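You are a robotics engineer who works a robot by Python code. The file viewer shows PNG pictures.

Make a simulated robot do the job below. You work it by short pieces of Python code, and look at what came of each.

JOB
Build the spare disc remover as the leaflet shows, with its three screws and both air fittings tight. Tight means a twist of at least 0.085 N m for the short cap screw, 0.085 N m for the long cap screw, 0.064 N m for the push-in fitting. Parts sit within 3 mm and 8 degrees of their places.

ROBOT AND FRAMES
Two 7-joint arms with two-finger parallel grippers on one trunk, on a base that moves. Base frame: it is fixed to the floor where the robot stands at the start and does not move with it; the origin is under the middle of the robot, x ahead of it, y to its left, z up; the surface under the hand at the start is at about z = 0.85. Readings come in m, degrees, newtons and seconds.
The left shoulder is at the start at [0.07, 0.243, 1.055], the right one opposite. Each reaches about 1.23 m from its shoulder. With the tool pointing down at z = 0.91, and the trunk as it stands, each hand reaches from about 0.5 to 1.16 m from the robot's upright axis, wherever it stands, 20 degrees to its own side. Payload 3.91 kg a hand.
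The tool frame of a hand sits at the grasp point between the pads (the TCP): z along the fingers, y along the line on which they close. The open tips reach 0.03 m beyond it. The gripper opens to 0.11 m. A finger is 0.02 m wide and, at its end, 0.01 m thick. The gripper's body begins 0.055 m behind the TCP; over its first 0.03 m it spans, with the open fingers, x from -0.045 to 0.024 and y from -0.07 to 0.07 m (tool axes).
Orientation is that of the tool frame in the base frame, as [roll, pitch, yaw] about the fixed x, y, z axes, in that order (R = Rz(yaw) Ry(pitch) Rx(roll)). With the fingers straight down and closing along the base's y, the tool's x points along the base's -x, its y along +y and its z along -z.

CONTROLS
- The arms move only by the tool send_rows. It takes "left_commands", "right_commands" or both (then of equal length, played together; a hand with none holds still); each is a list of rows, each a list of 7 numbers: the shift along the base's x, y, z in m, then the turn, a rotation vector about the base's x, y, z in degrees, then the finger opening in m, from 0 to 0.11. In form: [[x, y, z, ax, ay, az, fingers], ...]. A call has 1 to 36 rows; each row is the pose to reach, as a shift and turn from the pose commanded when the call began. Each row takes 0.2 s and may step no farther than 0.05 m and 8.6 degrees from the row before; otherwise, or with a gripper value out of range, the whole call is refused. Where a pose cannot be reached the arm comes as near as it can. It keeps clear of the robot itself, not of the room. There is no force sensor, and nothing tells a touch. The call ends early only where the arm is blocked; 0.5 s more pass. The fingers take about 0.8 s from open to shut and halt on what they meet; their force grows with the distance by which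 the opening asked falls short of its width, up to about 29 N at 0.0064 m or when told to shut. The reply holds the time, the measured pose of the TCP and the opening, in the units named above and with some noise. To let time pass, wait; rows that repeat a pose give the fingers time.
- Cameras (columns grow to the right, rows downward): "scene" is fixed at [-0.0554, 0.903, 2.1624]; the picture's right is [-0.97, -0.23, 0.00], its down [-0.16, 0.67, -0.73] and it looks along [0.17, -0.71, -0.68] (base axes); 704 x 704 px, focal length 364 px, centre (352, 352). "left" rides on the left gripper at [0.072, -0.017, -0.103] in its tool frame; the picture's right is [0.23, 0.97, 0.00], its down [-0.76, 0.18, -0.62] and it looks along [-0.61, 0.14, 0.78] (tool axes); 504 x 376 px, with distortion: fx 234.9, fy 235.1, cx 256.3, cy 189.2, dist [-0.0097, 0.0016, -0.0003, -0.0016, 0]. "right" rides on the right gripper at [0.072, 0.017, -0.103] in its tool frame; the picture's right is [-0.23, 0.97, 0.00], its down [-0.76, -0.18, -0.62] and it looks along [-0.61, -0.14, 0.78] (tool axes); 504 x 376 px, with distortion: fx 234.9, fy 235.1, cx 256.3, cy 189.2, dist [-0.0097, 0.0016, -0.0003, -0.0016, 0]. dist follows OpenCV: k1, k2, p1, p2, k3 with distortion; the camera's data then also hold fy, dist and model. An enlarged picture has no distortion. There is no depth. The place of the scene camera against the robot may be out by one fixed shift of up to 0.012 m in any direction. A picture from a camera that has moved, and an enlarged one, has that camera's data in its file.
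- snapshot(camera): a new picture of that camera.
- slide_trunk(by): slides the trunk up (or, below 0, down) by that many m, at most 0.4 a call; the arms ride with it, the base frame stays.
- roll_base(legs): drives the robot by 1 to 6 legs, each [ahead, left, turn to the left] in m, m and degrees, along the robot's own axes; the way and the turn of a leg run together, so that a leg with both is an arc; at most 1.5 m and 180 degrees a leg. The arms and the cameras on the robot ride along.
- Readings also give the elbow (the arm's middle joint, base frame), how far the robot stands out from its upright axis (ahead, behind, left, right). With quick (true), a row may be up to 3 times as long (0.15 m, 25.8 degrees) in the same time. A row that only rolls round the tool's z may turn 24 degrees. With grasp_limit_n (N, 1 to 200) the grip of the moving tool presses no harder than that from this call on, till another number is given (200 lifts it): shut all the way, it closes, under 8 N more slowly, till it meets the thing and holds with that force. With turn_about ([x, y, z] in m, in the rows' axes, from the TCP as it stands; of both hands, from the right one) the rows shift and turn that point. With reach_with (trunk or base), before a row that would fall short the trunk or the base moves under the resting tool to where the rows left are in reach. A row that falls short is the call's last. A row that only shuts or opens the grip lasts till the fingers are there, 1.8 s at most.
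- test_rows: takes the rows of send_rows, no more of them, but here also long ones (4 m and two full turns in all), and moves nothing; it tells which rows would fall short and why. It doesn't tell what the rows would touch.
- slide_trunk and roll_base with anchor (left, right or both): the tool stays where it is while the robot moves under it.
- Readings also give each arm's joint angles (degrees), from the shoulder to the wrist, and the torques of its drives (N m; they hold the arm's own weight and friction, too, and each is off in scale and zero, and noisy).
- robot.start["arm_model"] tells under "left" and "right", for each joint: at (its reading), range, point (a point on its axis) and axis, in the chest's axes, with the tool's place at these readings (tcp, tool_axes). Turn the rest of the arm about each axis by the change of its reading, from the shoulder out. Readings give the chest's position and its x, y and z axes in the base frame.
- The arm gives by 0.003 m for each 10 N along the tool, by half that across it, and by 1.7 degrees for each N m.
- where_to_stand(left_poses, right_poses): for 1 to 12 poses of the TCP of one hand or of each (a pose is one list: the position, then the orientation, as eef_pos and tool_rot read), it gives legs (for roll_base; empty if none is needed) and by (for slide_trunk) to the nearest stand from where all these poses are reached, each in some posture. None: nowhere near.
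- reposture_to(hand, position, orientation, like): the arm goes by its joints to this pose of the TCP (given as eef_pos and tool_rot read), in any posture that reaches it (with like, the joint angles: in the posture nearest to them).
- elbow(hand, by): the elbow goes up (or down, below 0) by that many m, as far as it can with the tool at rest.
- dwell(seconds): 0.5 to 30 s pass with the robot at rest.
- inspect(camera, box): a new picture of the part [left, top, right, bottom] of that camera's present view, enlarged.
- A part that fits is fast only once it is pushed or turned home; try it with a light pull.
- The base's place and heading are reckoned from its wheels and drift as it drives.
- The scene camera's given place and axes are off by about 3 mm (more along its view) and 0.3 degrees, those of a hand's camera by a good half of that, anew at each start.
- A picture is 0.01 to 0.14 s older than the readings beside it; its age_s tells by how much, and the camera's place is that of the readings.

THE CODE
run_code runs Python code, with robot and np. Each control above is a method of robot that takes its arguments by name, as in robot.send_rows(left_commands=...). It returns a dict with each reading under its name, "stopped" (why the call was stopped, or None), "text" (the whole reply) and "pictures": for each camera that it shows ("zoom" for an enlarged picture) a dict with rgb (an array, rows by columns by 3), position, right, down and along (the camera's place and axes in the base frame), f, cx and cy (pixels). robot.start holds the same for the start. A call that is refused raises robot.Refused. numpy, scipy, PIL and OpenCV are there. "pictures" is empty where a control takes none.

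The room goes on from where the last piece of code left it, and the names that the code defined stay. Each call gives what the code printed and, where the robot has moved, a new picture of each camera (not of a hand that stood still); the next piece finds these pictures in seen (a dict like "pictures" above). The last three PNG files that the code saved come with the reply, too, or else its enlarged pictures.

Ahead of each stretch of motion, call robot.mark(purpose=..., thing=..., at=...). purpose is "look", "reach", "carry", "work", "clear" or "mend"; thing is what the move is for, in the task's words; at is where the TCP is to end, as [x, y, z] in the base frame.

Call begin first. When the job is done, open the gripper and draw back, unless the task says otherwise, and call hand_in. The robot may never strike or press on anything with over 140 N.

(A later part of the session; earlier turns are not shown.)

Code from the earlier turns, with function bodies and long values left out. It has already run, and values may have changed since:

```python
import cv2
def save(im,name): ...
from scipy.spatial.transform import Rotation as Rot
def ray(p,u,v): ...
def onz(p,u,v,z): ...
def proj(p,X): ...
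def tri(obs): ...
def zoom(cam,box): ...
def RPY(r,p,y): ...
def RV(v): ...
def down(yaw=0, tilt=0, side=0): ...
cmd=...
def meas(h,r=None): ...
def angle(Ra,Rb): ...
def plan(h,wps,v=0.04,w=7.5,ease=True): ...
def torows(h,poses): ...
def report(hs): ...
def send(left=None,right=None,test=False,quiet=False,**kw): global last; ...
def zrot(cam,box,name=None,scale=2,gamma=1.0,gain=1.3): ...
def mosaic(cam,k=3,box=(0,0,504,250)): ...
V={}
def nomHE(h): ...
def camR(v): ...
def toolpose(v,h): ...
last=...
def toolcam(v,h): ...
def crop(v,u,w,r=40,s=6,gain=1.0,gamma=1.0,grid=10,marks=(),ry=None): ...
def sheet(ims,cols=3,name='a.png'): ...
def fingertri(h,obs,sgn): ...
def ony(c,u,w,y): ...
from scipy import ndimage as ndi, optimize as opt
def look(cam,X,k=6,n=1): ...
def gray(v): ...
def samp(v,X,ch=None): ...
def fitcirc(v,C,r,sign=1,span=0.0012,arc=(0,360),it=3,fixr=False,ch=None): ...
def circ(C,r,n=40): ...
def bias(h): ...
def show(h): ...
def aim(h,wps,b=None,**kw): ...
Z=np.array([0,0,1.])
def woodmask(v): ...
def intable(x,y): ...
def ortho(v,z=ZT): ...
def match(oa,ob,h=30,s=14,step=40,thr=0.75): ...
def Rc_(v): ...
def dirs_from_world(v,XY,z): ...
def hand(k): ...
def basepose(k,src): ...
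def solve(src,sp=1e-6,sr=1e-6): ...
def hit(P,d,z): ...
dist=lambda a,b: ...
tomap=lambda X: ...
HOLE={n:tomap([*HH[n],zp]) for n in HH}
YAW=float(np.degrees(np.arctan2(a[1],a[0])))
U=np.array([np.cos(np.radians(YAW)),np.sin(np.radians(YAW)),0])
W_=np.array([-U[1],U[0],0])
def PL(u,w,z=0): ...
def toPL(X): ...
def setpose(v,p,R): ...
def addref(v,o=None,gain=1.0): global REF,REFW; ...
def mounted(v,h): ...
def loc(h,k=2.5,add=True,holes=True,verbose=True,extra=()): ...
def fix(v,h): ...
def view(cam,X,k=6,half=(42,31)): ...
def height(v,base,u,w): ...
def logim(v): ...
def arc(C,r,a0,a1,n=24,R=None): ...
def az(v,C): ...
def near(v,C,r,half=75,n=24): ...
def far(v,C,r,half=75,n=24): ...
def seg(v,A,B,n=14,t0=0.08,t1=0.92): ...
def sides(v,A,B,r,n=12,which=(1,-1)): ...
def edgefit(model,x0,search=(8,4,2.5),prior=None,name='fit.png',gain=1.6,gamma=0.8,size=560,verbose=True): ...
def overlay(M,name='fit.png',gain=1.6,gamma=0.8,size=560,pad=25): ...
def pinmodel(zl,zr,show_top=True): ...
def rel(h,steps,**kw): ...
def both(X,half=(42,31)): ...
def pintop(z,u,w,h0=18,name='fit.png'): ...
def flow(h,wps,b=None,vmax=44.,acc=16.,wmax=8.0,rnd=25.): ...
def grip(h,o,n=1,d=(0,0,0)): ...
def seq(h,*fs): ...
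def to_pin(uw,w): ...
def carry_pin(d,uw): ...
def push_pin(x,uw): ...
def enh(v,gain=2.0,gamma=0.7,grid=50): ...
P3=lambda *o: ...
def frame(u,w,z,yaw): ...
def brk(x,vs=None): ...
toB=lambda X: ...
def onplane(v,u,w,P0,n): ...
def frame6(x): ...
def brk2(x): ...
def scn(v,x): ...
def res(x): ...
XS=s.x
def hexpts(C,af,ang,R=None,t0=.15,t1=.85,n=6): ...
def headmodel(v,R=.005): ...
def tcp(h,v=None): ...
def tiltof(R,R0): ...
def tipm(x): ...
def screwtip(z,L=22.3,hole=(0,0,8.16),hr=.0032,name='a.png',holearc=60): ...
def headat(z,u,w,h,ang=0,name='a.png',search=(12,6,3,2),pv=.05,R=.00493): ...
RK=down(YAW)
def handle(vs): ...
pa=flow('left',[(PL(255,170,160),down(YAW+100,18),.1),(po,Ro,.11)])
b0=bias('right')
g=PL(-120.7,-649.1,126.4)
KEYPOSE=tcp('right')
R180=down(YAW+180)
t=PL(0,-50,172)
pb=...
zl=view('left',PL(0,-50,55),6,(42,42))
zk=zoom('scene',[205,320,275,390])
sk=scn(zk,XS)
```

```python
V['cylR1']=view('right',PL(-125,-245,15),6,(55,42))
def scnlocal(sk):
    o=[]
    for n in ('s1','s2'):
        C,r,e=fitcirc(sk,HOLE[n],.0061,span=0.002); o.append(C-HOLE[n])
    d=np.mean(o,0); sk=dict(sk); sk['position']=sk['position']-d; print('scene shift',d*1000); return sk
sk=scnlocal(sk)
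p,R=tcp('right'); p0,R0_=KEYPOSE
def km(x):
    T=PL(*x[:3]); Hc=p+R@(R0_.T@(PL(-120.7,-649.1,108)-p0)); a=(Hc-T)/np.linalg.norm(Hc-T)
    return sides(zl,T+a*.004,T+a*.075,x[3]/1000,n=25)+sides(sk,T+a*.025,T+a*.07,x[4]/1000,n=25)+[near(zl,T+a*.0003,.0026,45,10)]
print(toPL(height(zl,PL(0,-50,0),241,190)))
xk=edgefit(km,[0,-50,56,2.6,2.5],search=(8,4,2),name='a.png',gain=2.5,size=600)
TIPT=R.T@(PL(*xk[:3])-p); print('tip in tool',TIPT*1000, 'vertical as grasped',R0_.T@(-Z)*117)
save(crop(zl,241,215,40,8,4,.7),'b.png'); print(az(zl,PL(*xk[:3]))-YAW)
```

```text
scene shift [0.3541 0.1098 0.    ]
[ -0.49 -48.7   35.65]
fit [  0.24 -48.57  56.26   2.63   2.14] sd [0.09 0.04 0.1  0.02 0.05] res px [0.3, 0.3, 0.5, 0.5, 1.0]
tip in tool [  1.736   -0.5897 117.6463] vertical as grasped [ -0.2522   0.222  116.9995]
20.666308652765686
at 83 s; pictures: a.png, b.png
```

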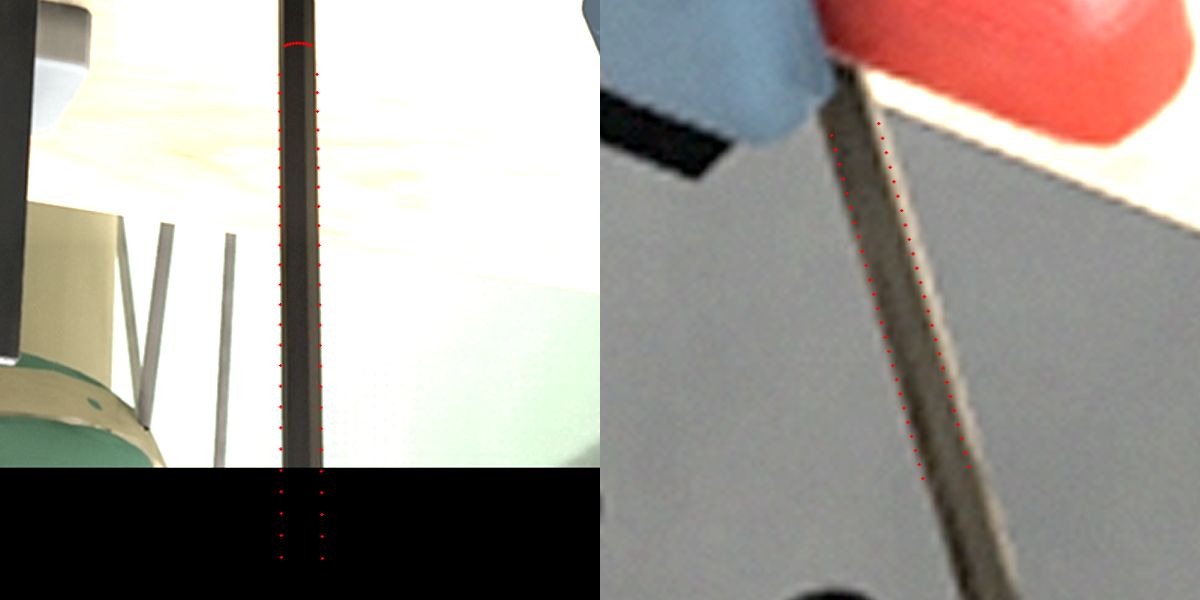

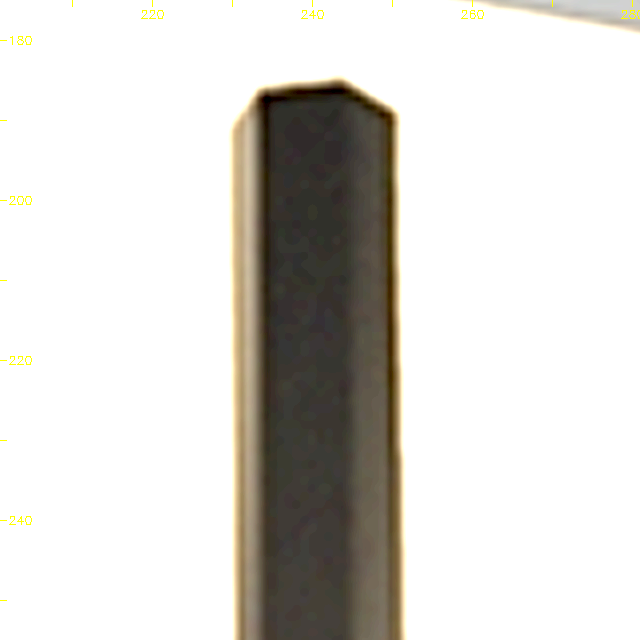

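```python
HCT=R0_.T@(PL(-120.7,-649.1,108)-p0)
def keyyaw(R): a=-R[:,0]; return np.degrees(np.arctan2(a@W_,a@U))
def hexshaft(v,T,a,ang,rho,s0,s1,tip=True,n=20):
    th=np.radians(YAW+ang+60*np.arange(6)); O=rho*np.stack([np.cos(th),np.sin(th),0*th],1)
    d=v['position']-T; d[2]=0; d/=np.linalg.norm(d); s=np.cross(Z,d); k=O@s
    M=[seg(v,T+O[i]+a*s0,T+O[i]+a*s1,n,0,1) for i in (k.argmax(),k.argmin())]
    if tip:
        f=np.argsort(-((O+np.roll(O,-1,0))@d))[:2]
        M+=[seg(v,T+O[i],T+O[(i+1)%6],5,.2,.8) for i in sorted(f)]
    return M
def km(x):
    T=PL(*x[:3]); Hc=p+R@HCT; a=(Hc-T)/np.linalg.norm(Hc-T)
    return hexshaft(zl,T,a,keyyaw(R),x[3]/1000,.003,.075)+hexshaft(sk,T,a,keyyaw(R),x[4]/1000,.04,.09,False)
xk=edgefit(km,[-.5,-48.7,35.7,2.7,2.9],search=(5,3,2),prior=[3,3,3,.3,.01],name='a.png',gain=2.0,size=600)
TIPT=R.T@(PL(*xk[:3])-p); print('tip in tool',TIPT*1000,'handle centre',HCT*1000,'vertical as grasped',R0_.T@(-Z)*138,keyyaw(R))
```

```text
fit [ -1.07 -48.81  35.36   2.66   2.9 ] sd [0.14 0.06 0.11 0.02 0.01] res px [0.2, 0.3, 0.1, 0.1, 2.0, 0.3]
tip in tool [  0.5991  -0.2602 138.557 ] handle centre [-0.0403 -0.1035 18.8181] vertical as grasped [ -0.2974   0.2618 137.9994] -179.85318995598308
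at 83 s; pictures: a.png
```

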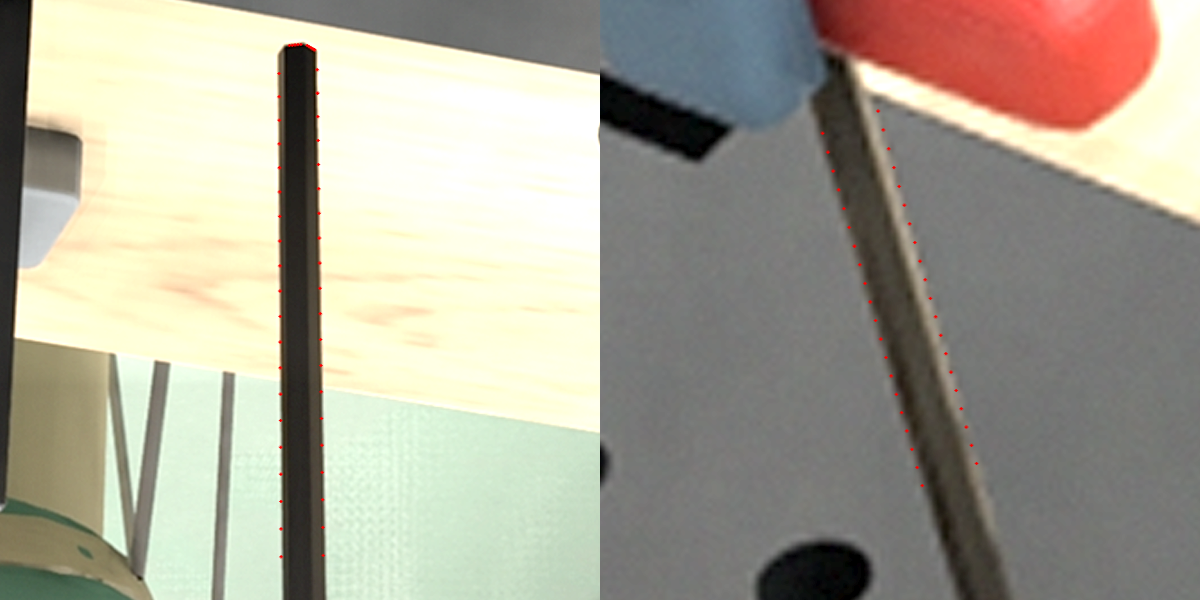

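```python
KOBS=[(zl,p,R)]
TIPT=np.array([.0002,-.0002,.1385])
b0=bias('right')
def keypose(tip,yaw): R=down(YAW+yaw); return PL(*tip)-R@TIPT,R
pb=flow('right',[(*keypose((0,-8,30),228),0),(*keypose((0,-.1,20.5),240),0,8)],b0)
def stroke(tip,y0,y1,dz=0,step=22,b=None):
    db,dR=b; n=max(1,int(np.ceil(abs(y1-y0)/step))); out=[]
    for i in range(1,n+1):
        s=i/n; P,R=keypose((tip[0],tip[1],tip[2]+dz*s),y0+(y1-y0)*s); out.append((P-db,dR.T@R,0))
    return out
tst=pb+stroke((0,0,15),240,-80,b=b0)
def rowsfor(h,poses):
    # turns beyond 180 degrees keep counting on
    rows=torows(h,poses); prev=np.zeros(3)
    for r in rows:
        v=np.array(r[3:6]); a=np.linalg.norm(v)
        if a>1e-6:
            c=[v/a*(a+360*k) for k in (-1,0,1)]; v=min(c,key=lambda q:np.linalg.norm(q-prev))
        r[3:6]=map(float,v); prev=v
    return rows
print(robot.test_rows(right_commands=torows('right',tst))['text'])
```

```text
right hand would fall short: row 21, 22, 23, 24 (row 21: joint 1, 7 at its end (1 is at the shoulder); short by 0.001 m and 90.0 degrees; another posture of the arm reaches the last pose; with reach_with the robot looks for a place from which the rows are in reach)
at 83 s; pictures: scene
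```

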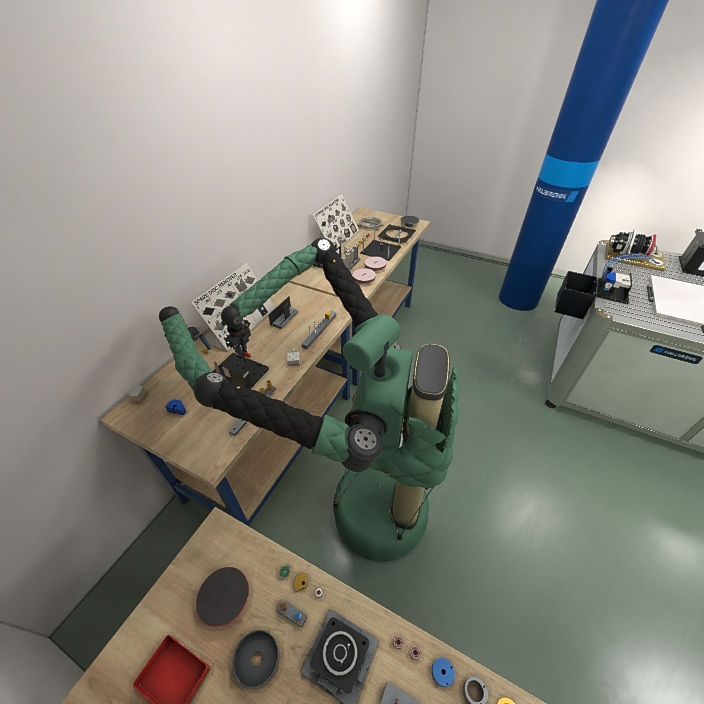

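```python
def torows(h,poses):
    p0,R0_,_=cmd[h]; rows=[]; prev=np.zeros(3)
    for p,R,o in poses:
        v=Rot.from_matrix(R@R0_.T).as_rotvec(degrees=True); a=np.linalg.norm(v)
        if a>1e-6: v=min([v/a*(a+360*k) for k in (-1,0,1)],key=lambda q:np.linalg.norm(q-prev))
        prev=v; rows.append([*map(float,p-p0),*map(float,v),float(min(0.11,max(0,o)))])
    return rows
r=robot.test_rows(right_commands=torows('right',tst)); print(r['text'])
if 'every row' in r['text']:
    robot.mark(purpose='carry',thing='hex key',at=keypose((0,0,20.5),240)[0].tolist())
    send(right=pb,quiet=True)
    vl=loc('left'); vr=loc('right'); print(last['right_joint angles'])
    zl=view('left',PL(0,0,35),6,(42,42)); save(crop(zl,*proj(zl,PL(0,0,25)),90,4,2.2,.7),'a.png')
```

```text
every row is in reach
loc left: n=400 holes=['s1', 's2'] rms=0.34 sd=[0.04 0.08 0.06] corr=[ 1.96 -0.37 -0.85 -1.22  1.9  -0.09]
   tcp [ 903.19  -77.86 1029.38] PL [180.75  46.96 164.31] bias [0.84 1.03 2.32] rot [-0.02  0.22 -0.25] eef-tcp [-1.09  0.46 -0.98] open 0.1098
loc right: n=400 holes=['s1', 's2'] rms=0.35 sd=[0.11 0.07 0.07] corr=[ 0.88 -0.12  1.05  0.87  0.57  0.05]
   tcp [ 715.84  -81.45 1024.21] PL [ -0.6   -0.24 159.14] bias [-1.12  2.02  4.58] rot [0.17 0.2  0.17] eef-tcp [-1.44 -0.25 -0.81] open 0.0177
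[-55.9, 146.4, 66.2, 107.8, 115.0, -79.0, -160.9]
at 86 s; pictures: scene, right, a.png
```

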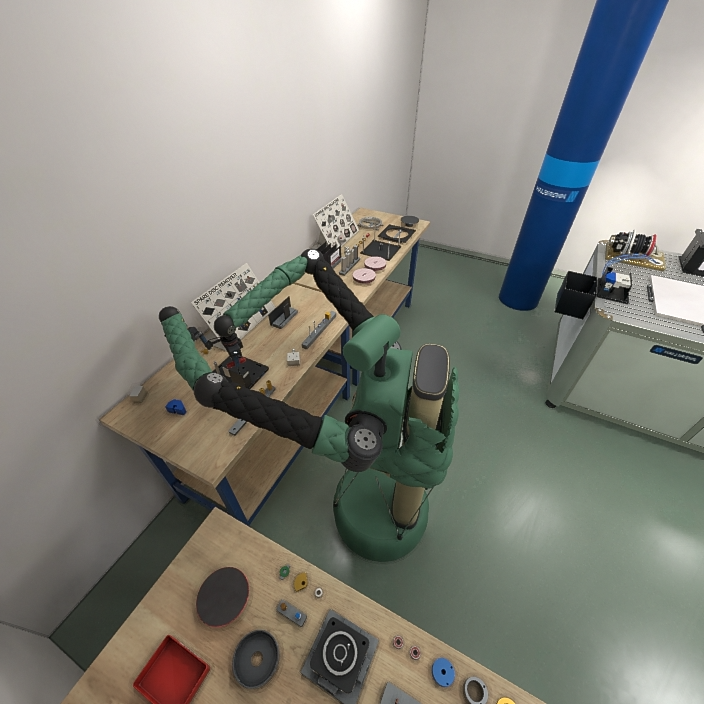

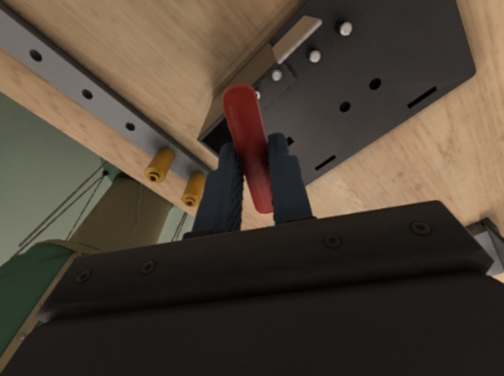

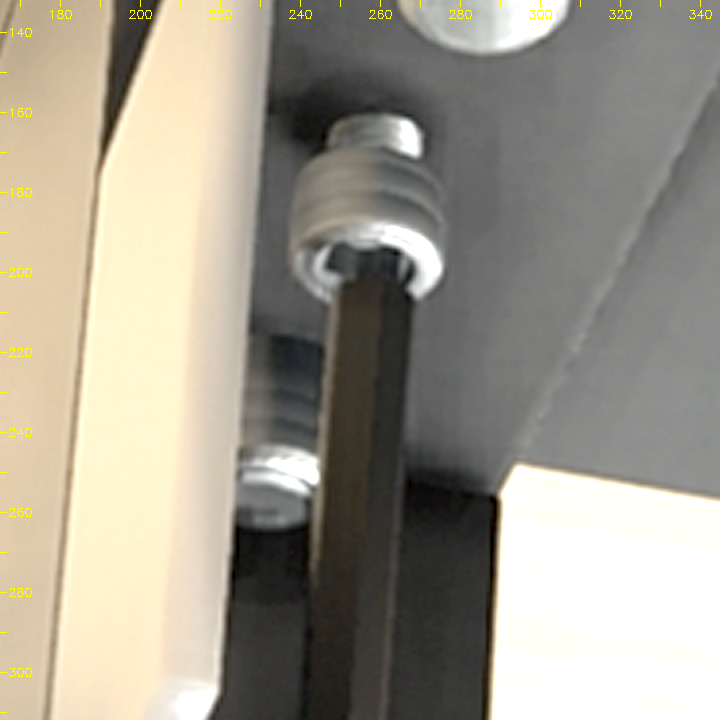

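```python
p,R=tcp('right'); KOBS.append((zl,p,R))
def km2(x):
    M=[]
    for i,(v,p,R) in enumerate(KOBS):
        T=p+R@(x[:3]/1000); Hc=p+R@(HCT+np.array([x[4],x[5],0])/1000); a=(Hc-T)/np.linalg.norm(Hc-T)
        M+=hexshaft(v,T,a,keyyaw(R),x[3]/1000,.003,.06 if i==0 else .04,tip=(i==0),n=25)
    return M
xk=edgefit(km2,[.2,-.2,138.5,2.66,0,0],search=(5,3,2),prior=[2,2,2,.2,.3,.3],name='a.png',gain=2.0,size=600)
TIPT=xk[:3]/1000; print('tip now',toPL(p+R@TIPT),keyyaw(R))
def headL(zl,u,w,h,name=None,pu=.02):
    # head seen from the side with the key in it: its two flanks and its lower front edge
    return edgefit(lambda x:sides(zl,PL(x[0],x[1],x[2]-5),PL(x[0],x[1],x[2]-1),.00493,n=6)+[near(zl,PL(x[0],x[1],x[2]-.35),.0047,60)],[u,w,h],search=(4,2),prior=[pu,2,3],name=name)
headL(zl,-.03,-.14,18,'b.png');
```

```text
fit [ -0.08  -0.16 138.99   2.72   0.29   0.3 ] sd [0.07 0.04 0.07 0.02 0.24 0.12] res px [0.3, 0.2, 0.0, 0.0, 0.7, 0.3]
tip now [-0.3  -0.73 20.15] -119.705961075994
fit [-0.03 -0.03 17.89] sd [0.02 0.04 0.05] res px [0.0, 0.3, 0.3]
at 86 s; pictures: a.png, b.png
```

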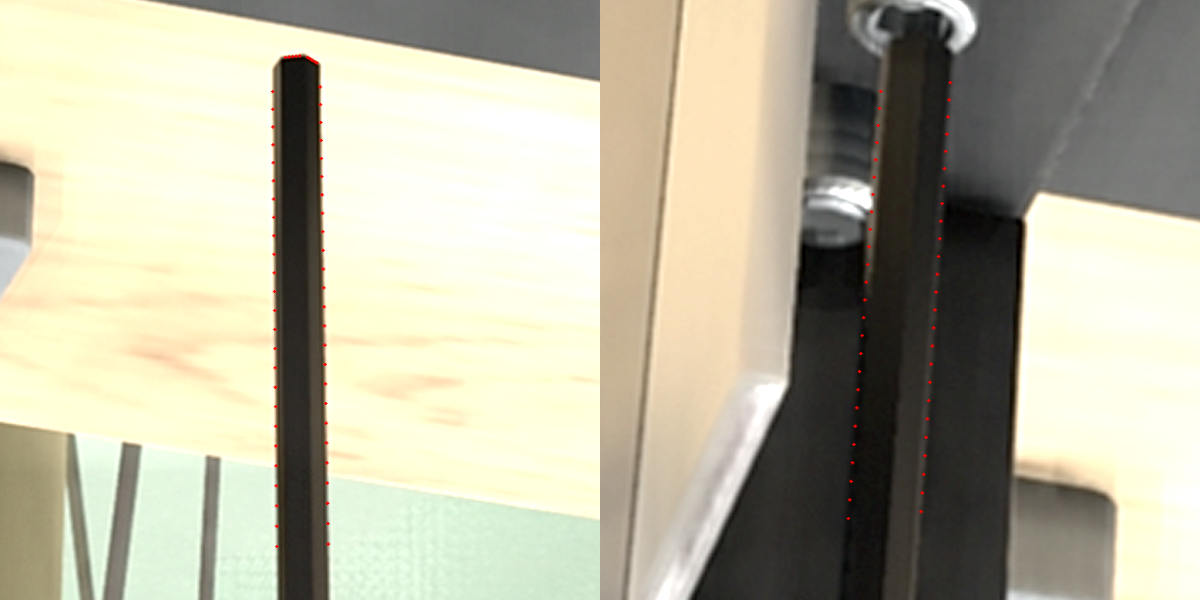

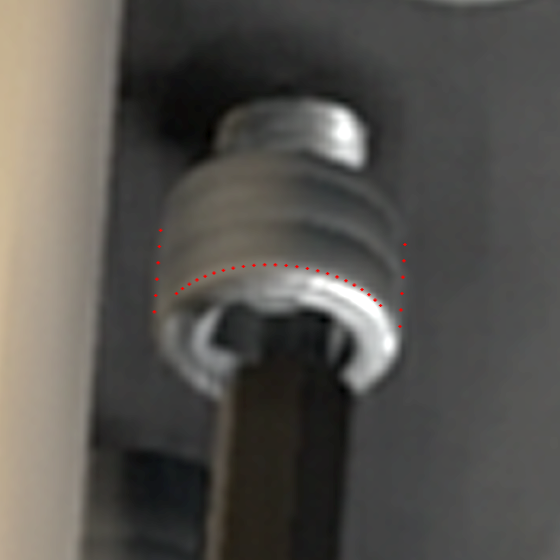

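```python
robot.mark(purpose='work',thing='short cap screw',at=PL(0,0,153).tolist())
send(right=rel('right',[(.3,.65,-1,1),(.3,.65,-3.5,1),(.3,.65,-6.9,1)]),quiet=True)
def keystate(C,h,name='a.png',r=70):
    loc('left',verbose=False); loc('right',verbose=False); p,R=tcp('right')
    zl=view('left',PL(C[0],C[1],h+15),6,(42,42)); y=headL(zl,C[0],C[1],h)
    T0=toPL(p+R@TIPT)
    def m(x):
        T=PL(T0[0],T0[1],T0[2])+np.cross(Z,(zl['position']-PL(*T0))/np.linalg.norm((zl['position']-PL(*T0))[:2]))*x[0]/1000; Hc=p+R@HCT; a=(Hc-T)/np.linalg.norm(Hc-T)
        return hexshaft(zl,T,a,keyyaw(R),.00272,max(0.003,(h+6-T0[2])/1000),.04,tip=False,n=25)
    s=edgefit(m,[0],search=(5,3,2),name=None,verbose=False)
    print('tip if unslipped',T0,'seen sideways off',s.round(2),'yaw',round(keyyaw(R),1),'head',y.round(2),'bias z',round((p-cmd['right'][0])[2]*1000,2),'open',last['right_opening'],'tq',last['right_joint torques'],'t',last['clock'])
    save(crop(zl,*proj(zl,PL(C[0],C[1],h+4)),r,280/r,2.2,.7,0),name); return T0,y,zl
T0,y,zl=keystate((-.03,-.1),18)
```

```text
fit [-0.03 -0.03 17.89] sd [0.02 0.04 0.05] res px [0.2, 0.2, 0.3]
tip if unslipped [-0.01 -0.03 14.6 ] seen sideways off [-0.33] yaw -119.8 head [-0.03 -0.03 17.89] bias z 5.93 open 0.0177 tq [34.64, 7.51, 15.41, -8.21, 0.09, 0.03, 0.22] t 86.5
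at 87 s; pictures: scene, right, a.png
```

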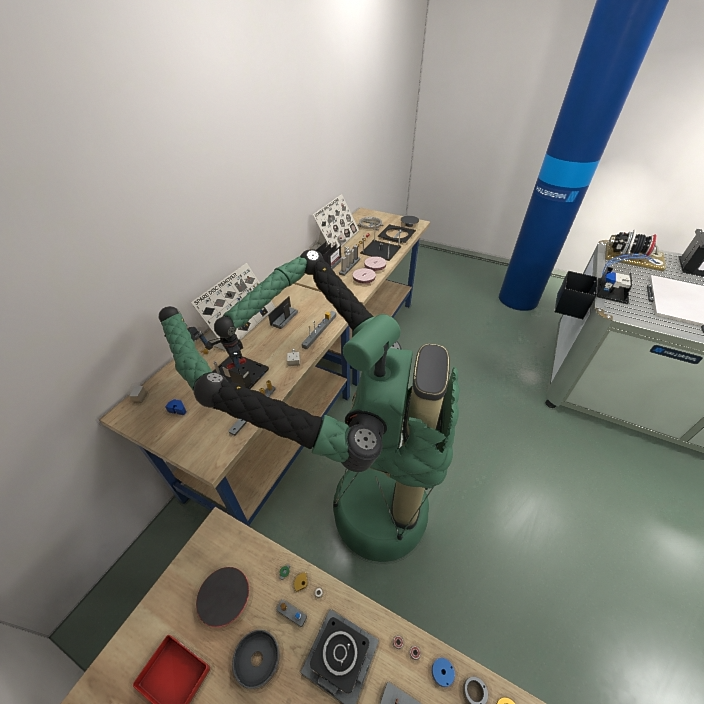

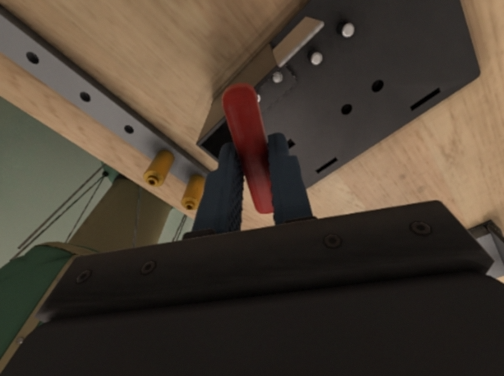

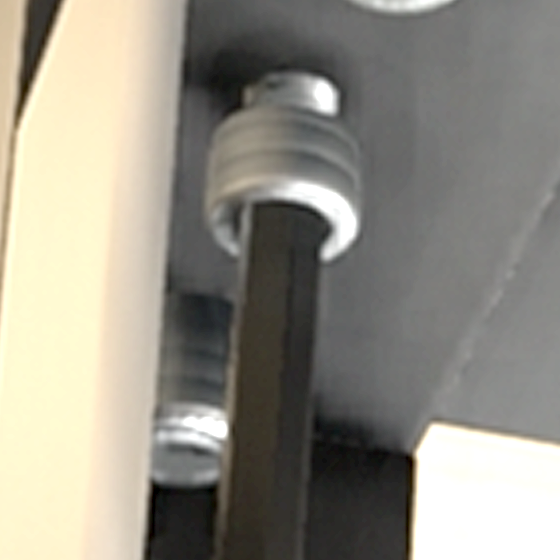

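```python
def roll(h,deg,dz=0,step=22,o=None,d=(0,0)):
    """turn about the tool's z; positive is clockwise from above; eased at both ends"""
    p0,R0_,o0=cmd[h]; a=abs(deg)
    n=max(1,int(np.ceil(a/step+ (0.8 if a>45 else 0)))); w=np.ones(n)
    if n>2: w[0]=w[-1]=0.6
    s=np.cumsum(w)/w.sum()
    return [(p0+(Z*dz+U*d[0]+W_*d[1])*k/1000,R0_@RV([0,0,deg*k]),o0 if o is None else o) for k in s]
try:
    send(right=roll('right',320,-0.8),quiet=True)
except robot.Refused as e:
    print('refused',e); send(right=roll('right',320),quiet=True)
T0,y,zl=keystate((-.03,-.1),17); print(last['right_joint angles'])
```

```text
fit [-0.03 -0.04 17.02] sd [0.02 0.04 0.05] res px [0.0, 0.2, 0.3]
tip if unslipped [-0.25 -1.06 12.96] seen sideways off [0.98] yaw -79.1 head [-0.03 -0.04 17.02] bias z 5.08 open 0.0177 tq [35.28, 7.72, 16.76, -8.12, 0.29, -0.04, -0.01] t 90.1
[-56.6, 146.4, 66.3, 107.9, 114.4, -79.0, 159.5]
at 90 s; pictures: scene, right, a.png
```

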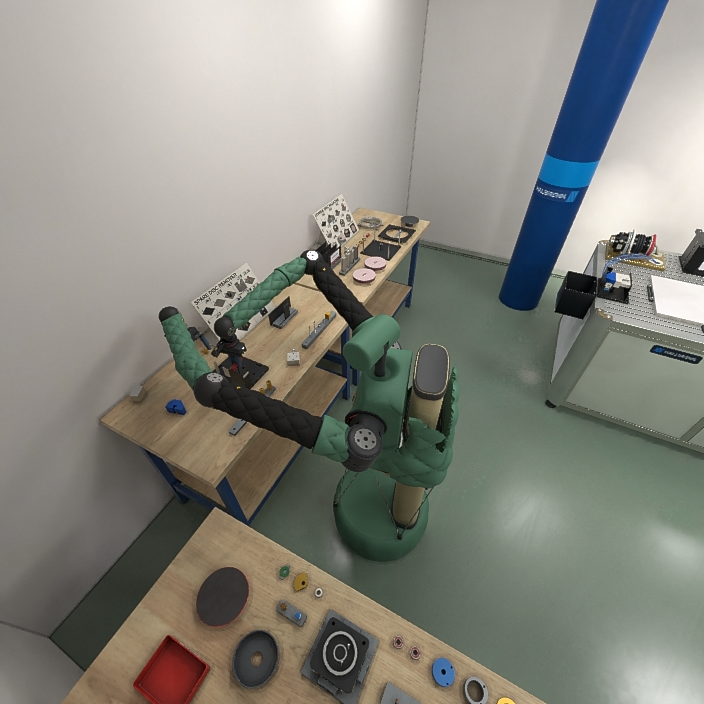

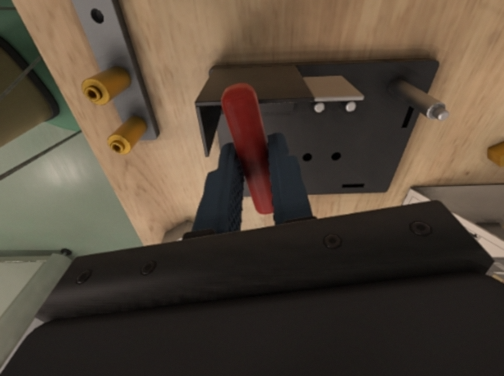

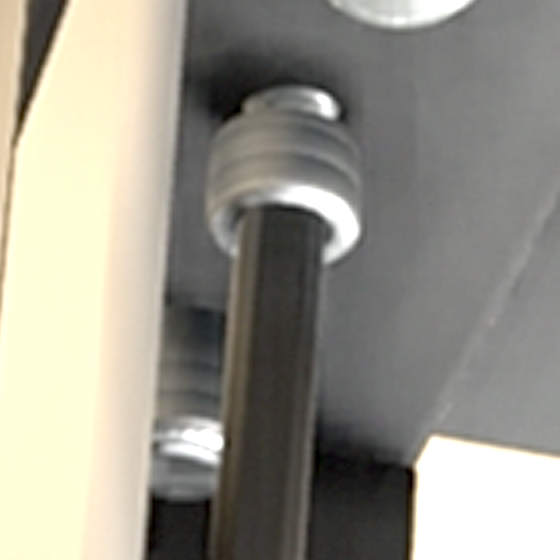

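```python
def redness(v):
    a=v['rgb'].astype(np.float32)+8; return cv2.GaussianBlur((a[...,0]-a[...,1])/(a[...,0]+a[...,1]),(0,0),1.0)
def handle_edges():
    v=mosaic('right',6,(210,70,295,225)); c=toolcam(v,'right'); m=redness(v); out=[]
    def cross(A,B):
        t=np.linspace(0,1,600); q=A+t[:,None]*(B-A); s=ndi.map_coordinates(m,[q[:,1],q[:,0]],order=1)
        hi=np.median(s[:100]); lo=np.median(s[-100:]); k=np.nonzero(s<(hi+lo)/2)[0][0]; return k/599*np.linalg.norm(B-A)
    P=lambda x,y:proj(c,[x/1000,y/1000,.0175])
    for x in (32,24,-22,-32):
        for sg in (1,-1): out.append(cross(P(x,sg*5),P(x,sg*12)))
    out+=[cross(P(36,0),P(50,0)),cross(P(-38,0),P(-58,0))]
    return np.array(out),v
e1,vh=handle_edges(); print(e1.round(1))
v0=V['K2h']; s=6/4
M=np.array([[s,0,vh['cx']-s*v0['cx']],[0,s,vh['cy']-s*v0['cy']]]); w0=cv2.warpAffine(v0['rgb'],M,vh['rgb'].shape[1::-1],flags=cv2.INTER_CUBIC)
a,b=redness({'rgb':w0}),redness(vh)
save(np.hstack([w0,vh['rgb'],np.clip(np.stack([a,b,b],-1)*500,0,255).astype(np.uint8)]),'a.png')
```

```text
[ 47.7  50.6  45.9  48.4   6.8  39.4   7.3  37.3 106.4  44. ]
at 90 s; pictures: a.png
```

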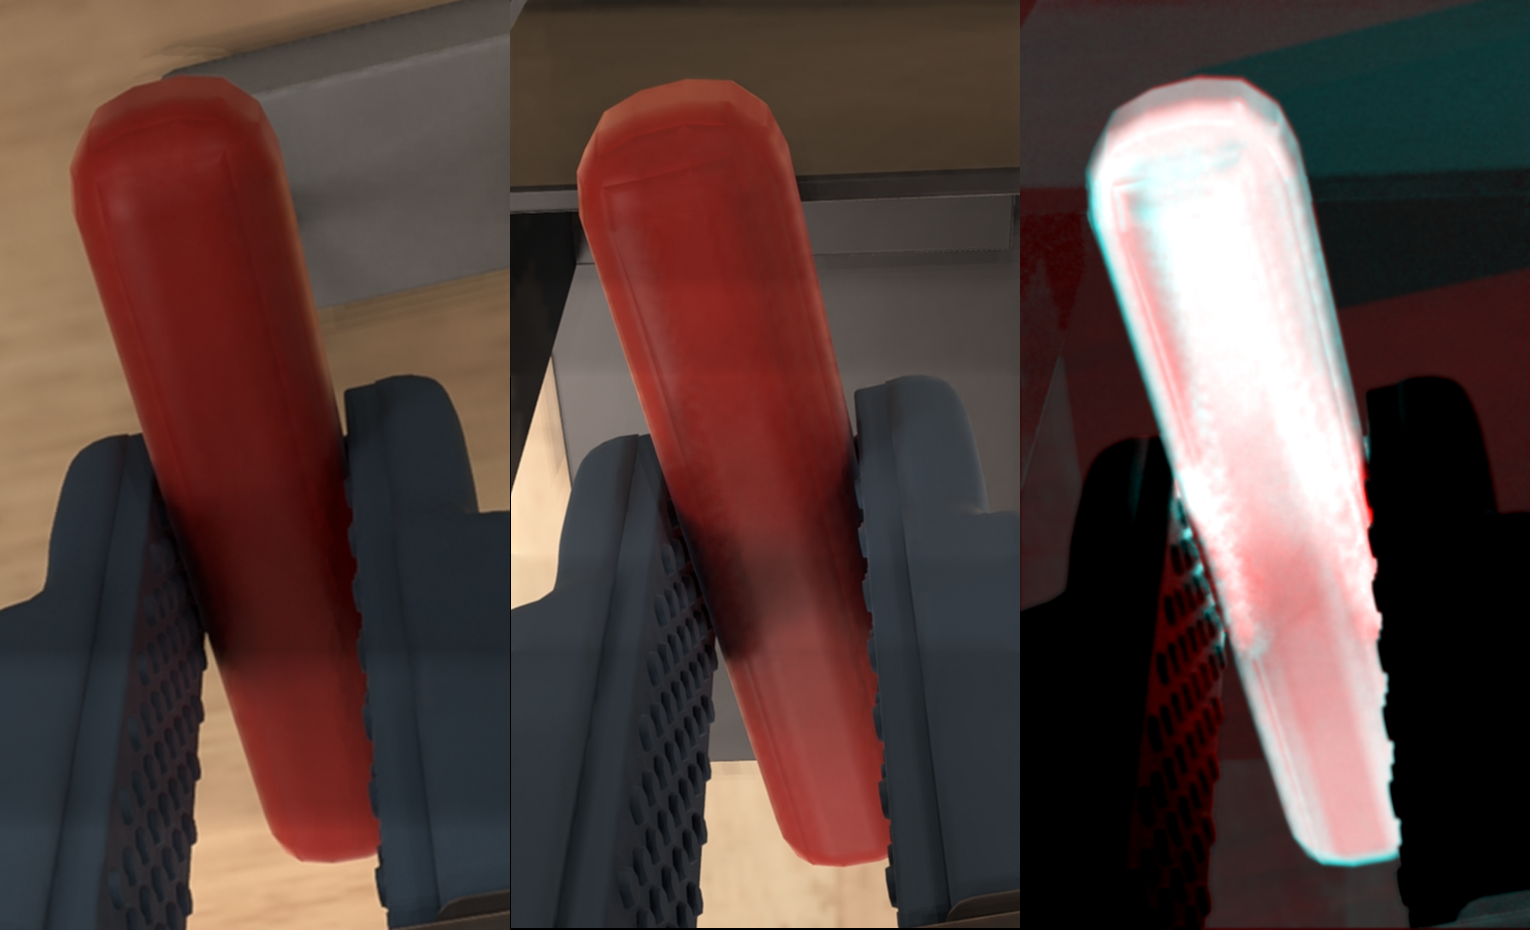

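```python
def handle_ends(v):
    c=toolcam(v,'right'); L=logim(v); out=[]
    for x0,x1 in ((41,49),(-38,-50)):
        e=[]
        for y in (-2,0,2):
            xs=np.linspace(x0,x1,241); q=proj(c,np.stack([xs,0*xs+y,0*xs+17.5],1)/1000)
            s=ndi.map_coordinates(redness(v),[q[:,1],q[:,0]],order=1); I=np.stack([ndi.map_coordinates(L[...,k],[q[:,1],q[:,0]],order=1) for k in range(3)],1)
            G=np.linalg.norm(ndi.gaussian_filter1d(I,3,axis=0,order=1),axis=1); e.append(xs[G[8:-8].argmax()+8])
        out.append(np.median(e))
    return np.array(out)
E0=handle_ends(V['K2h'])
def handle_slip(v=None):
    v=v or mosaic('right',6,(210,70,295,225)); d=handle_ends(v)-E0
    # a rise h of an end at x looks like a shift of -h*(72-x)/120 on the level of the handle
    h=np.array([-d[0]*120/(72-E0[0]),-d[1]*120/(72-E0[1])]); print('ends',d.round(2),'rise',h.round(2)); return h
print(E0); handle_slip(vh)
TIP0=TIPT.copy()
def rewind(deg,up=6.2,d=(0,0)):
    send(right=seq('right',lambda:rel('right',[(0,0,up*.6,1),(0,0,up,1)]),lambda:roll('right',-deg,d=d)),quiet=True)
def tipfit(name='a.png',dz=None):
    global TIPT
    loc('left',verbose=False); loc('right',verbose=False); p,R=tcp('right'); h=handle_slip()
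    T0=p+R@TIPT; zl=view('left',T0+Z*.012,6,(42,42))
    z0=TIP0[2]*1000-h[1]+(h[1]-h[0])*0.25 if dz is None else dz
    def m(x):
        T=p+R@(x/1000); Hc=p+R@HCT; a=(Hc-T)/np.linalg.norm(Hc-T)
        return hexshaft(zl,T,a,keyyaw(R),.00272,.002,.03,tip=True,n=25)
    x=edgefit(m,[TIPT[0]*1000,TIPT[1]*1000,z0],search=(6,3,2),prior=[1,1,.15],name=name,gain=2.2,gamma=.7)
    TIPT=x/1000; T=toPL(p+R@TIPT); print('tip',T,'yaw',round(keyyaw(R)%360,1)); return T,zl
rewind(307)
T,zl=tipfit()
save(crop(zl,*proj(zl,PL(0,0,18)),40,7,2.2,.7,0),'b.png')
```

```text
[ 44.7  -44.35]
ends [-0.17 -0.65] rise [0.73 0.67]
ends [-0.2 -0.7] rise [0.88 0.72]
fit [  0.89   0.17 138.22] sd [0.19 0.13 0.15] res px [0.8, 0.7, 0.2, 0.0]
tip [ 0.93  0.2  19.41] yaw 227.2
at 94 s; pictures: scene, right, a.png, b.png
```

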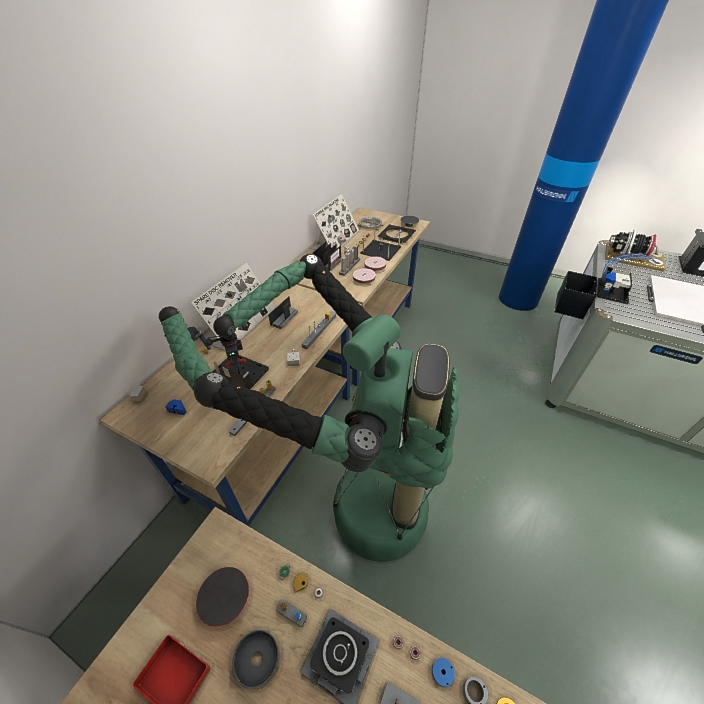

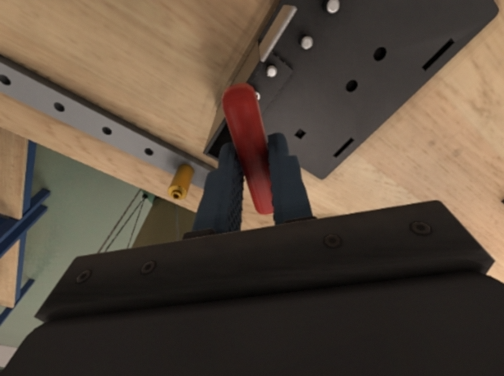

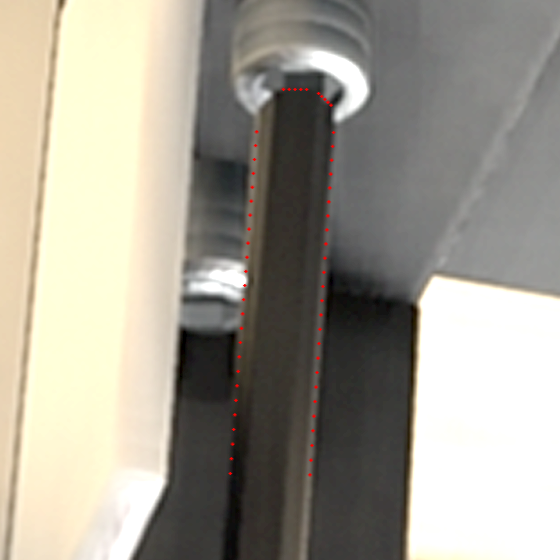

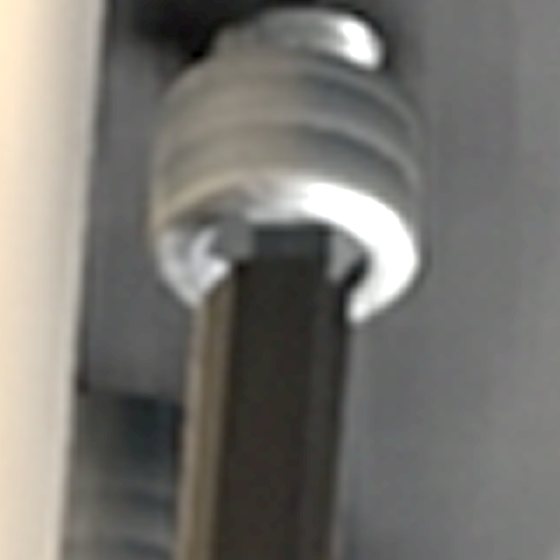

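```python
def setin(d,dz):
    send(right=rel('right',[(d[0],d[1],-1.2,1),(d[0],d[1],-dz*.6,1),(d[0],d[1],-dz,1)]),quiet=True)
setin((-.5,-.17),6.4)
T0,y,zl=keystate((-.03,-.1),17); handle_slip()
if T0[2]<14.8:
    send(right=roll('right',307,-0.8),quiet=True)
    T0,y,zl=keystate((-.03,-.1),16.2); handle_slip()
```

```text
fit [-0.03 -0.07 16.98] sd [0.02 0.04 0.05] res px [0.0, 0.3, 0.2]
tip if unslipped [ 0.53  0.45 13.81] seen sideways off [-0.4] yaw -133.1 head [-0.03 -0.07 16.98] bias z 5.38 open 0.0177 tq [36.24, 7.2, 16.33, -7.11, 0.08, 0.08, 0.1] t 94.7
ends [-0.2  -0.85] rise [0.88 0.88]
fit [-0.03  0.09 16.09] sd [0.02 0.04 0.04] res px [0.2, 0.1, 0.2]
tip if unslipped [-0.39  0.19 12.15] seen sideways off [-0.27] yaw -79.8 head [-0.03  0.09 16.09] bias z 4.51 open 0.0177 tq [35.17, 6.21, 15.69, -8.74, 0.22, 0.0, 0.03] t 98.3
ends [-0.37 -1.5 ] rise [1.61 1.55]
at 98 s; pictures: scene, right, a.png
```

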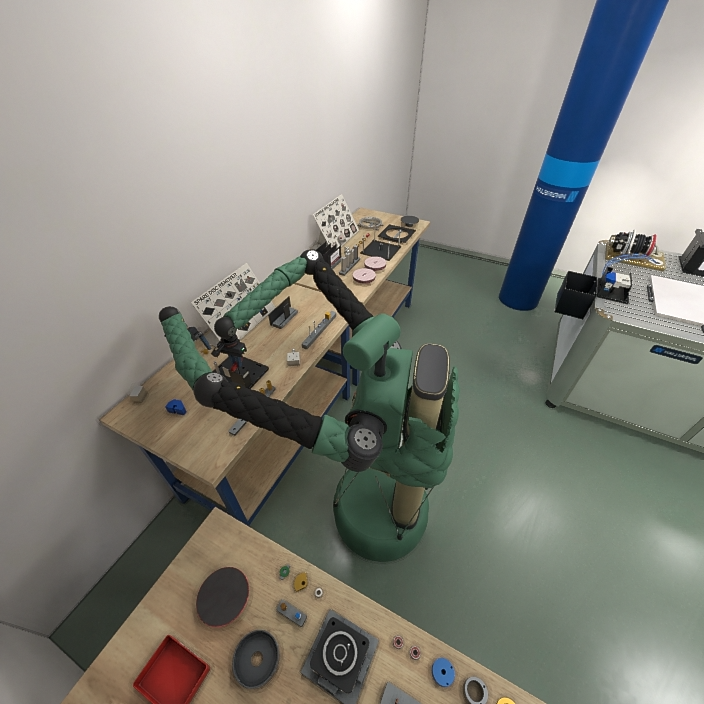

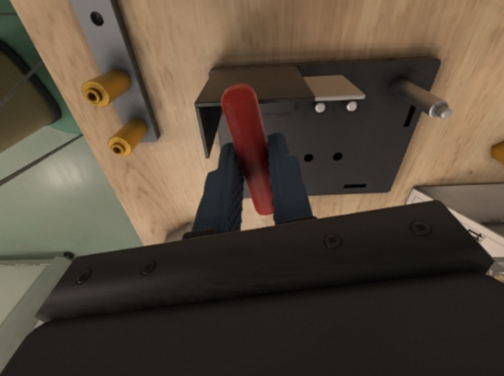

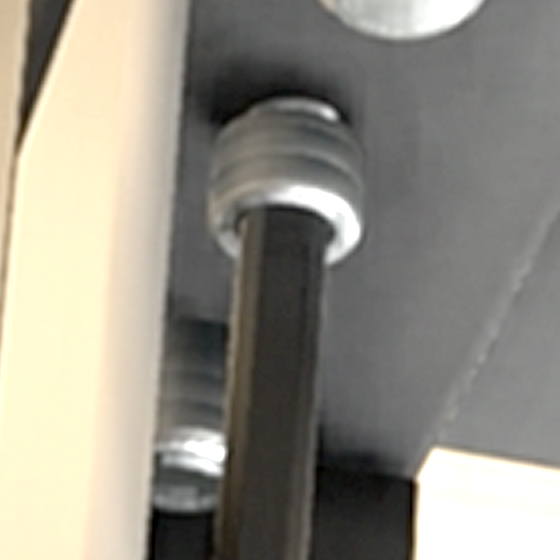

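```python
TIPT[2]=TIP0[2]-.00155
rewind(307,up=5.6)
T,zl=tipfit()
save(crop(zl,*proj(zl,PL(0,0,17)),40,7,2.2,.7,0),'b.png')
```

```text
ends [ 0.83 -1.4 ] rise [-3.66  1.44]
fit [  0.92   0.56 138.8 ] sd [0.2  0.14 0.15] res px [0.8, 0.7, 1.0, 0.3]
tip [ 1.36  0.01 17.18] yaw 227.1
at 102 s; pictures: scene, right, a.png, b.png
```

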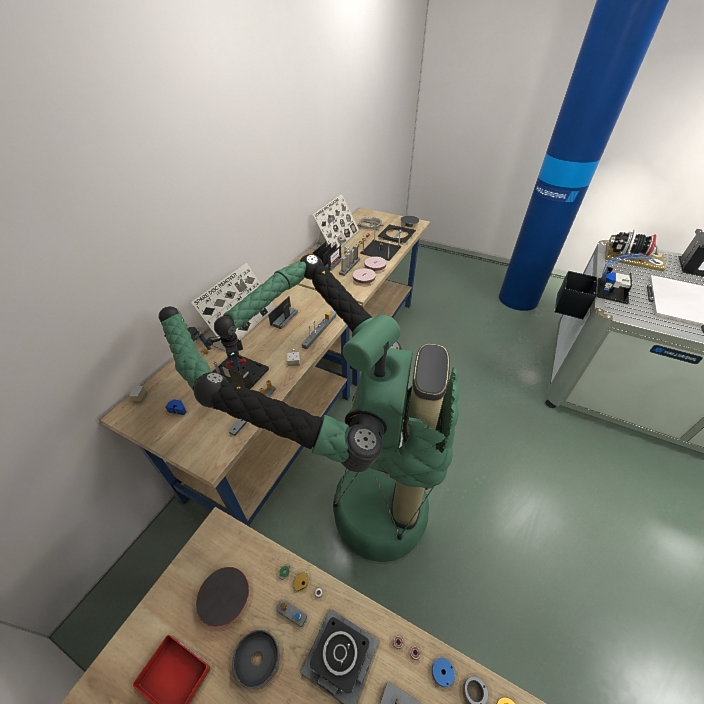

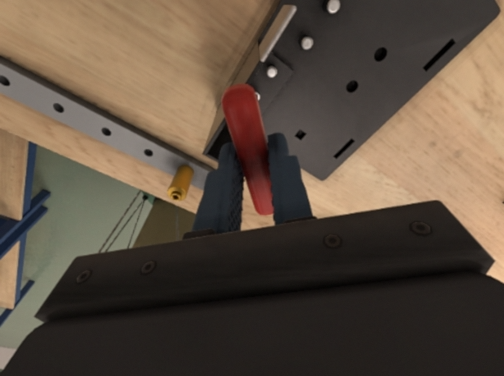

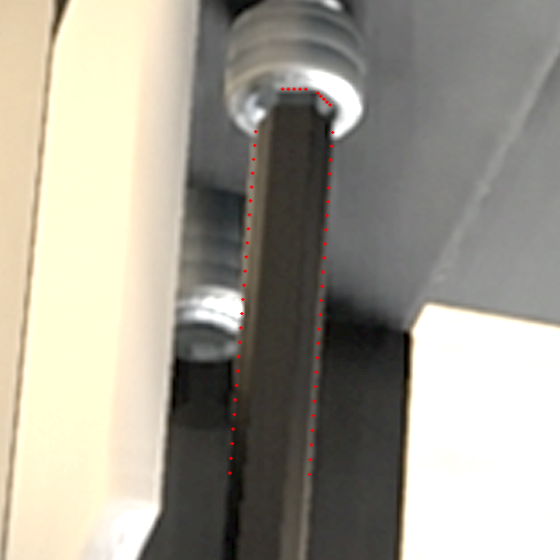

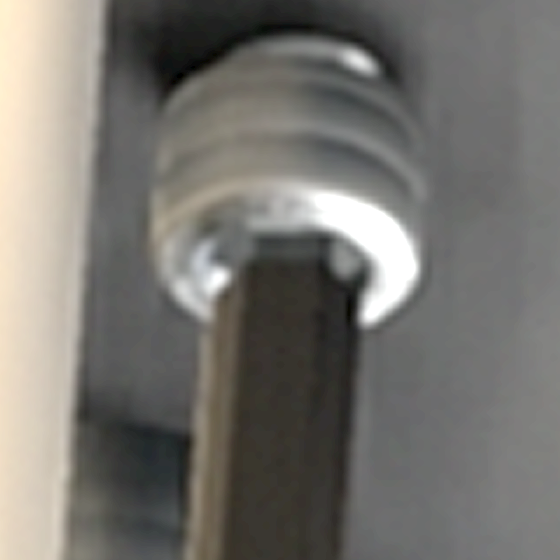

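```python
TIPT=np.array([.0004,.0001,TIP0[2]-.00145])
def setin_turn(d,dz,deg):
    send(right=seq('right',lambda:rel('right',[(d[0],d[1],-1.2,1),(d[0],d[1],-dz*.6,1),(d[0],d[1],-dz,1),(d[0],d[1],-dz,1)]),lambda:roll('right',deg,-deg/360*.8)),quiet=True)
setin_turn((-.5,0),5.8,307)
T0,y,zl=keystate((-.03,-.1),15.3); handle_slip()
```

```text
fit [-0.03  0.05 15.2 ] sd [0.02 0.04 0.04] res px [0.2, 0.2, 0.2]
tip if unslipped [-0.62  0.19 11.73] seen sideways off [-0.32] yaw -79.8 head [-0.03  0.05 15.2 ] bias z 4.3 open 0.0177 tq [36.67, 5.68, 16.6, -8.88, 0.26, 0.06, 0.09] t 106.4
ends [-0.43 -1.95] rise [1.9  2.01]
at 106 s; pictures: scene, right, a.png
```

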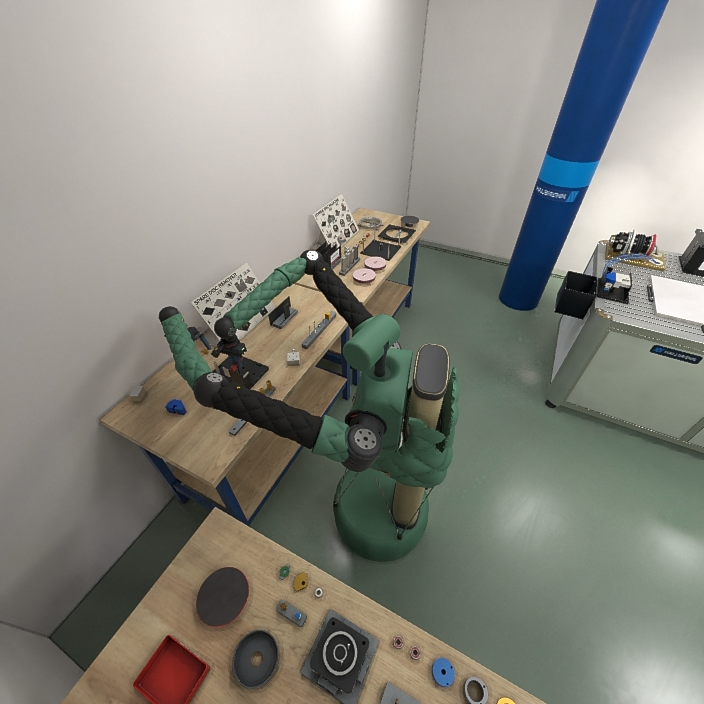

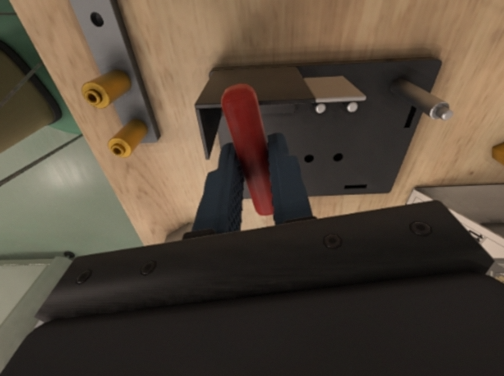

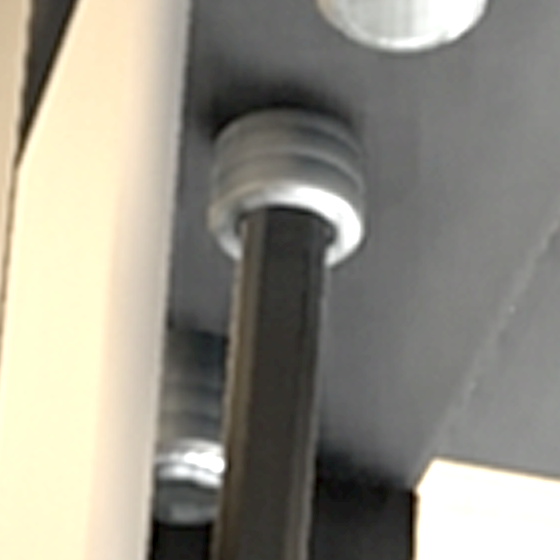

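```python
def tipfit(name='a.png'):
    global TIPT
    loc('left',verbose=False); loc('right',verbose=False); p,R=tcp('right'); h=handle_slip()
    TIPT[2]=TIP0[2]-h[1]/1000
    T0=p+R@TIPT; zl=view('left',T0+Z*.012,6,(42,42))
    def m(x):
        T=p+R@(x/1000); Hc=p+R@HCT; a=(Hc-T)/np.linalg.norm(Hc-T)
        return hexshaft(zl,T,a,keyyaw(R),.00272,.002,.03,tip=True,n=25)
    x=edgefit(m,TIPT*1000,search=(4,2),prior=[.25,.25,.1],name=name,gain=2.2,gamma=.7)
    T=toPL(p+R@(x/1000)); print('tip',T,'prior',toPL(T0),'yaw',round(keyyaw(R)%360,1)); return T,zl
rewind(307,up=5.6)
T,zl=tipfit()
save(crop(zl,*proj(zl,PL(0,0,16)),40,7,2.2,.7,0),'b.png')
```

```text
ends [-0.47 -1.9 ] rise [2.05 1.96]
fit [  0.59   0.99 137.06] sd [0.14 0.1  0.1 ] res px [0.9, 0.9, 0.5, 0.2]
tip [ 0.39  0.13 17.74] prior [-0.39  0.59 17.77] yaw 226.9
at 110 s; pictures: scene, right, a.png, b.png
```

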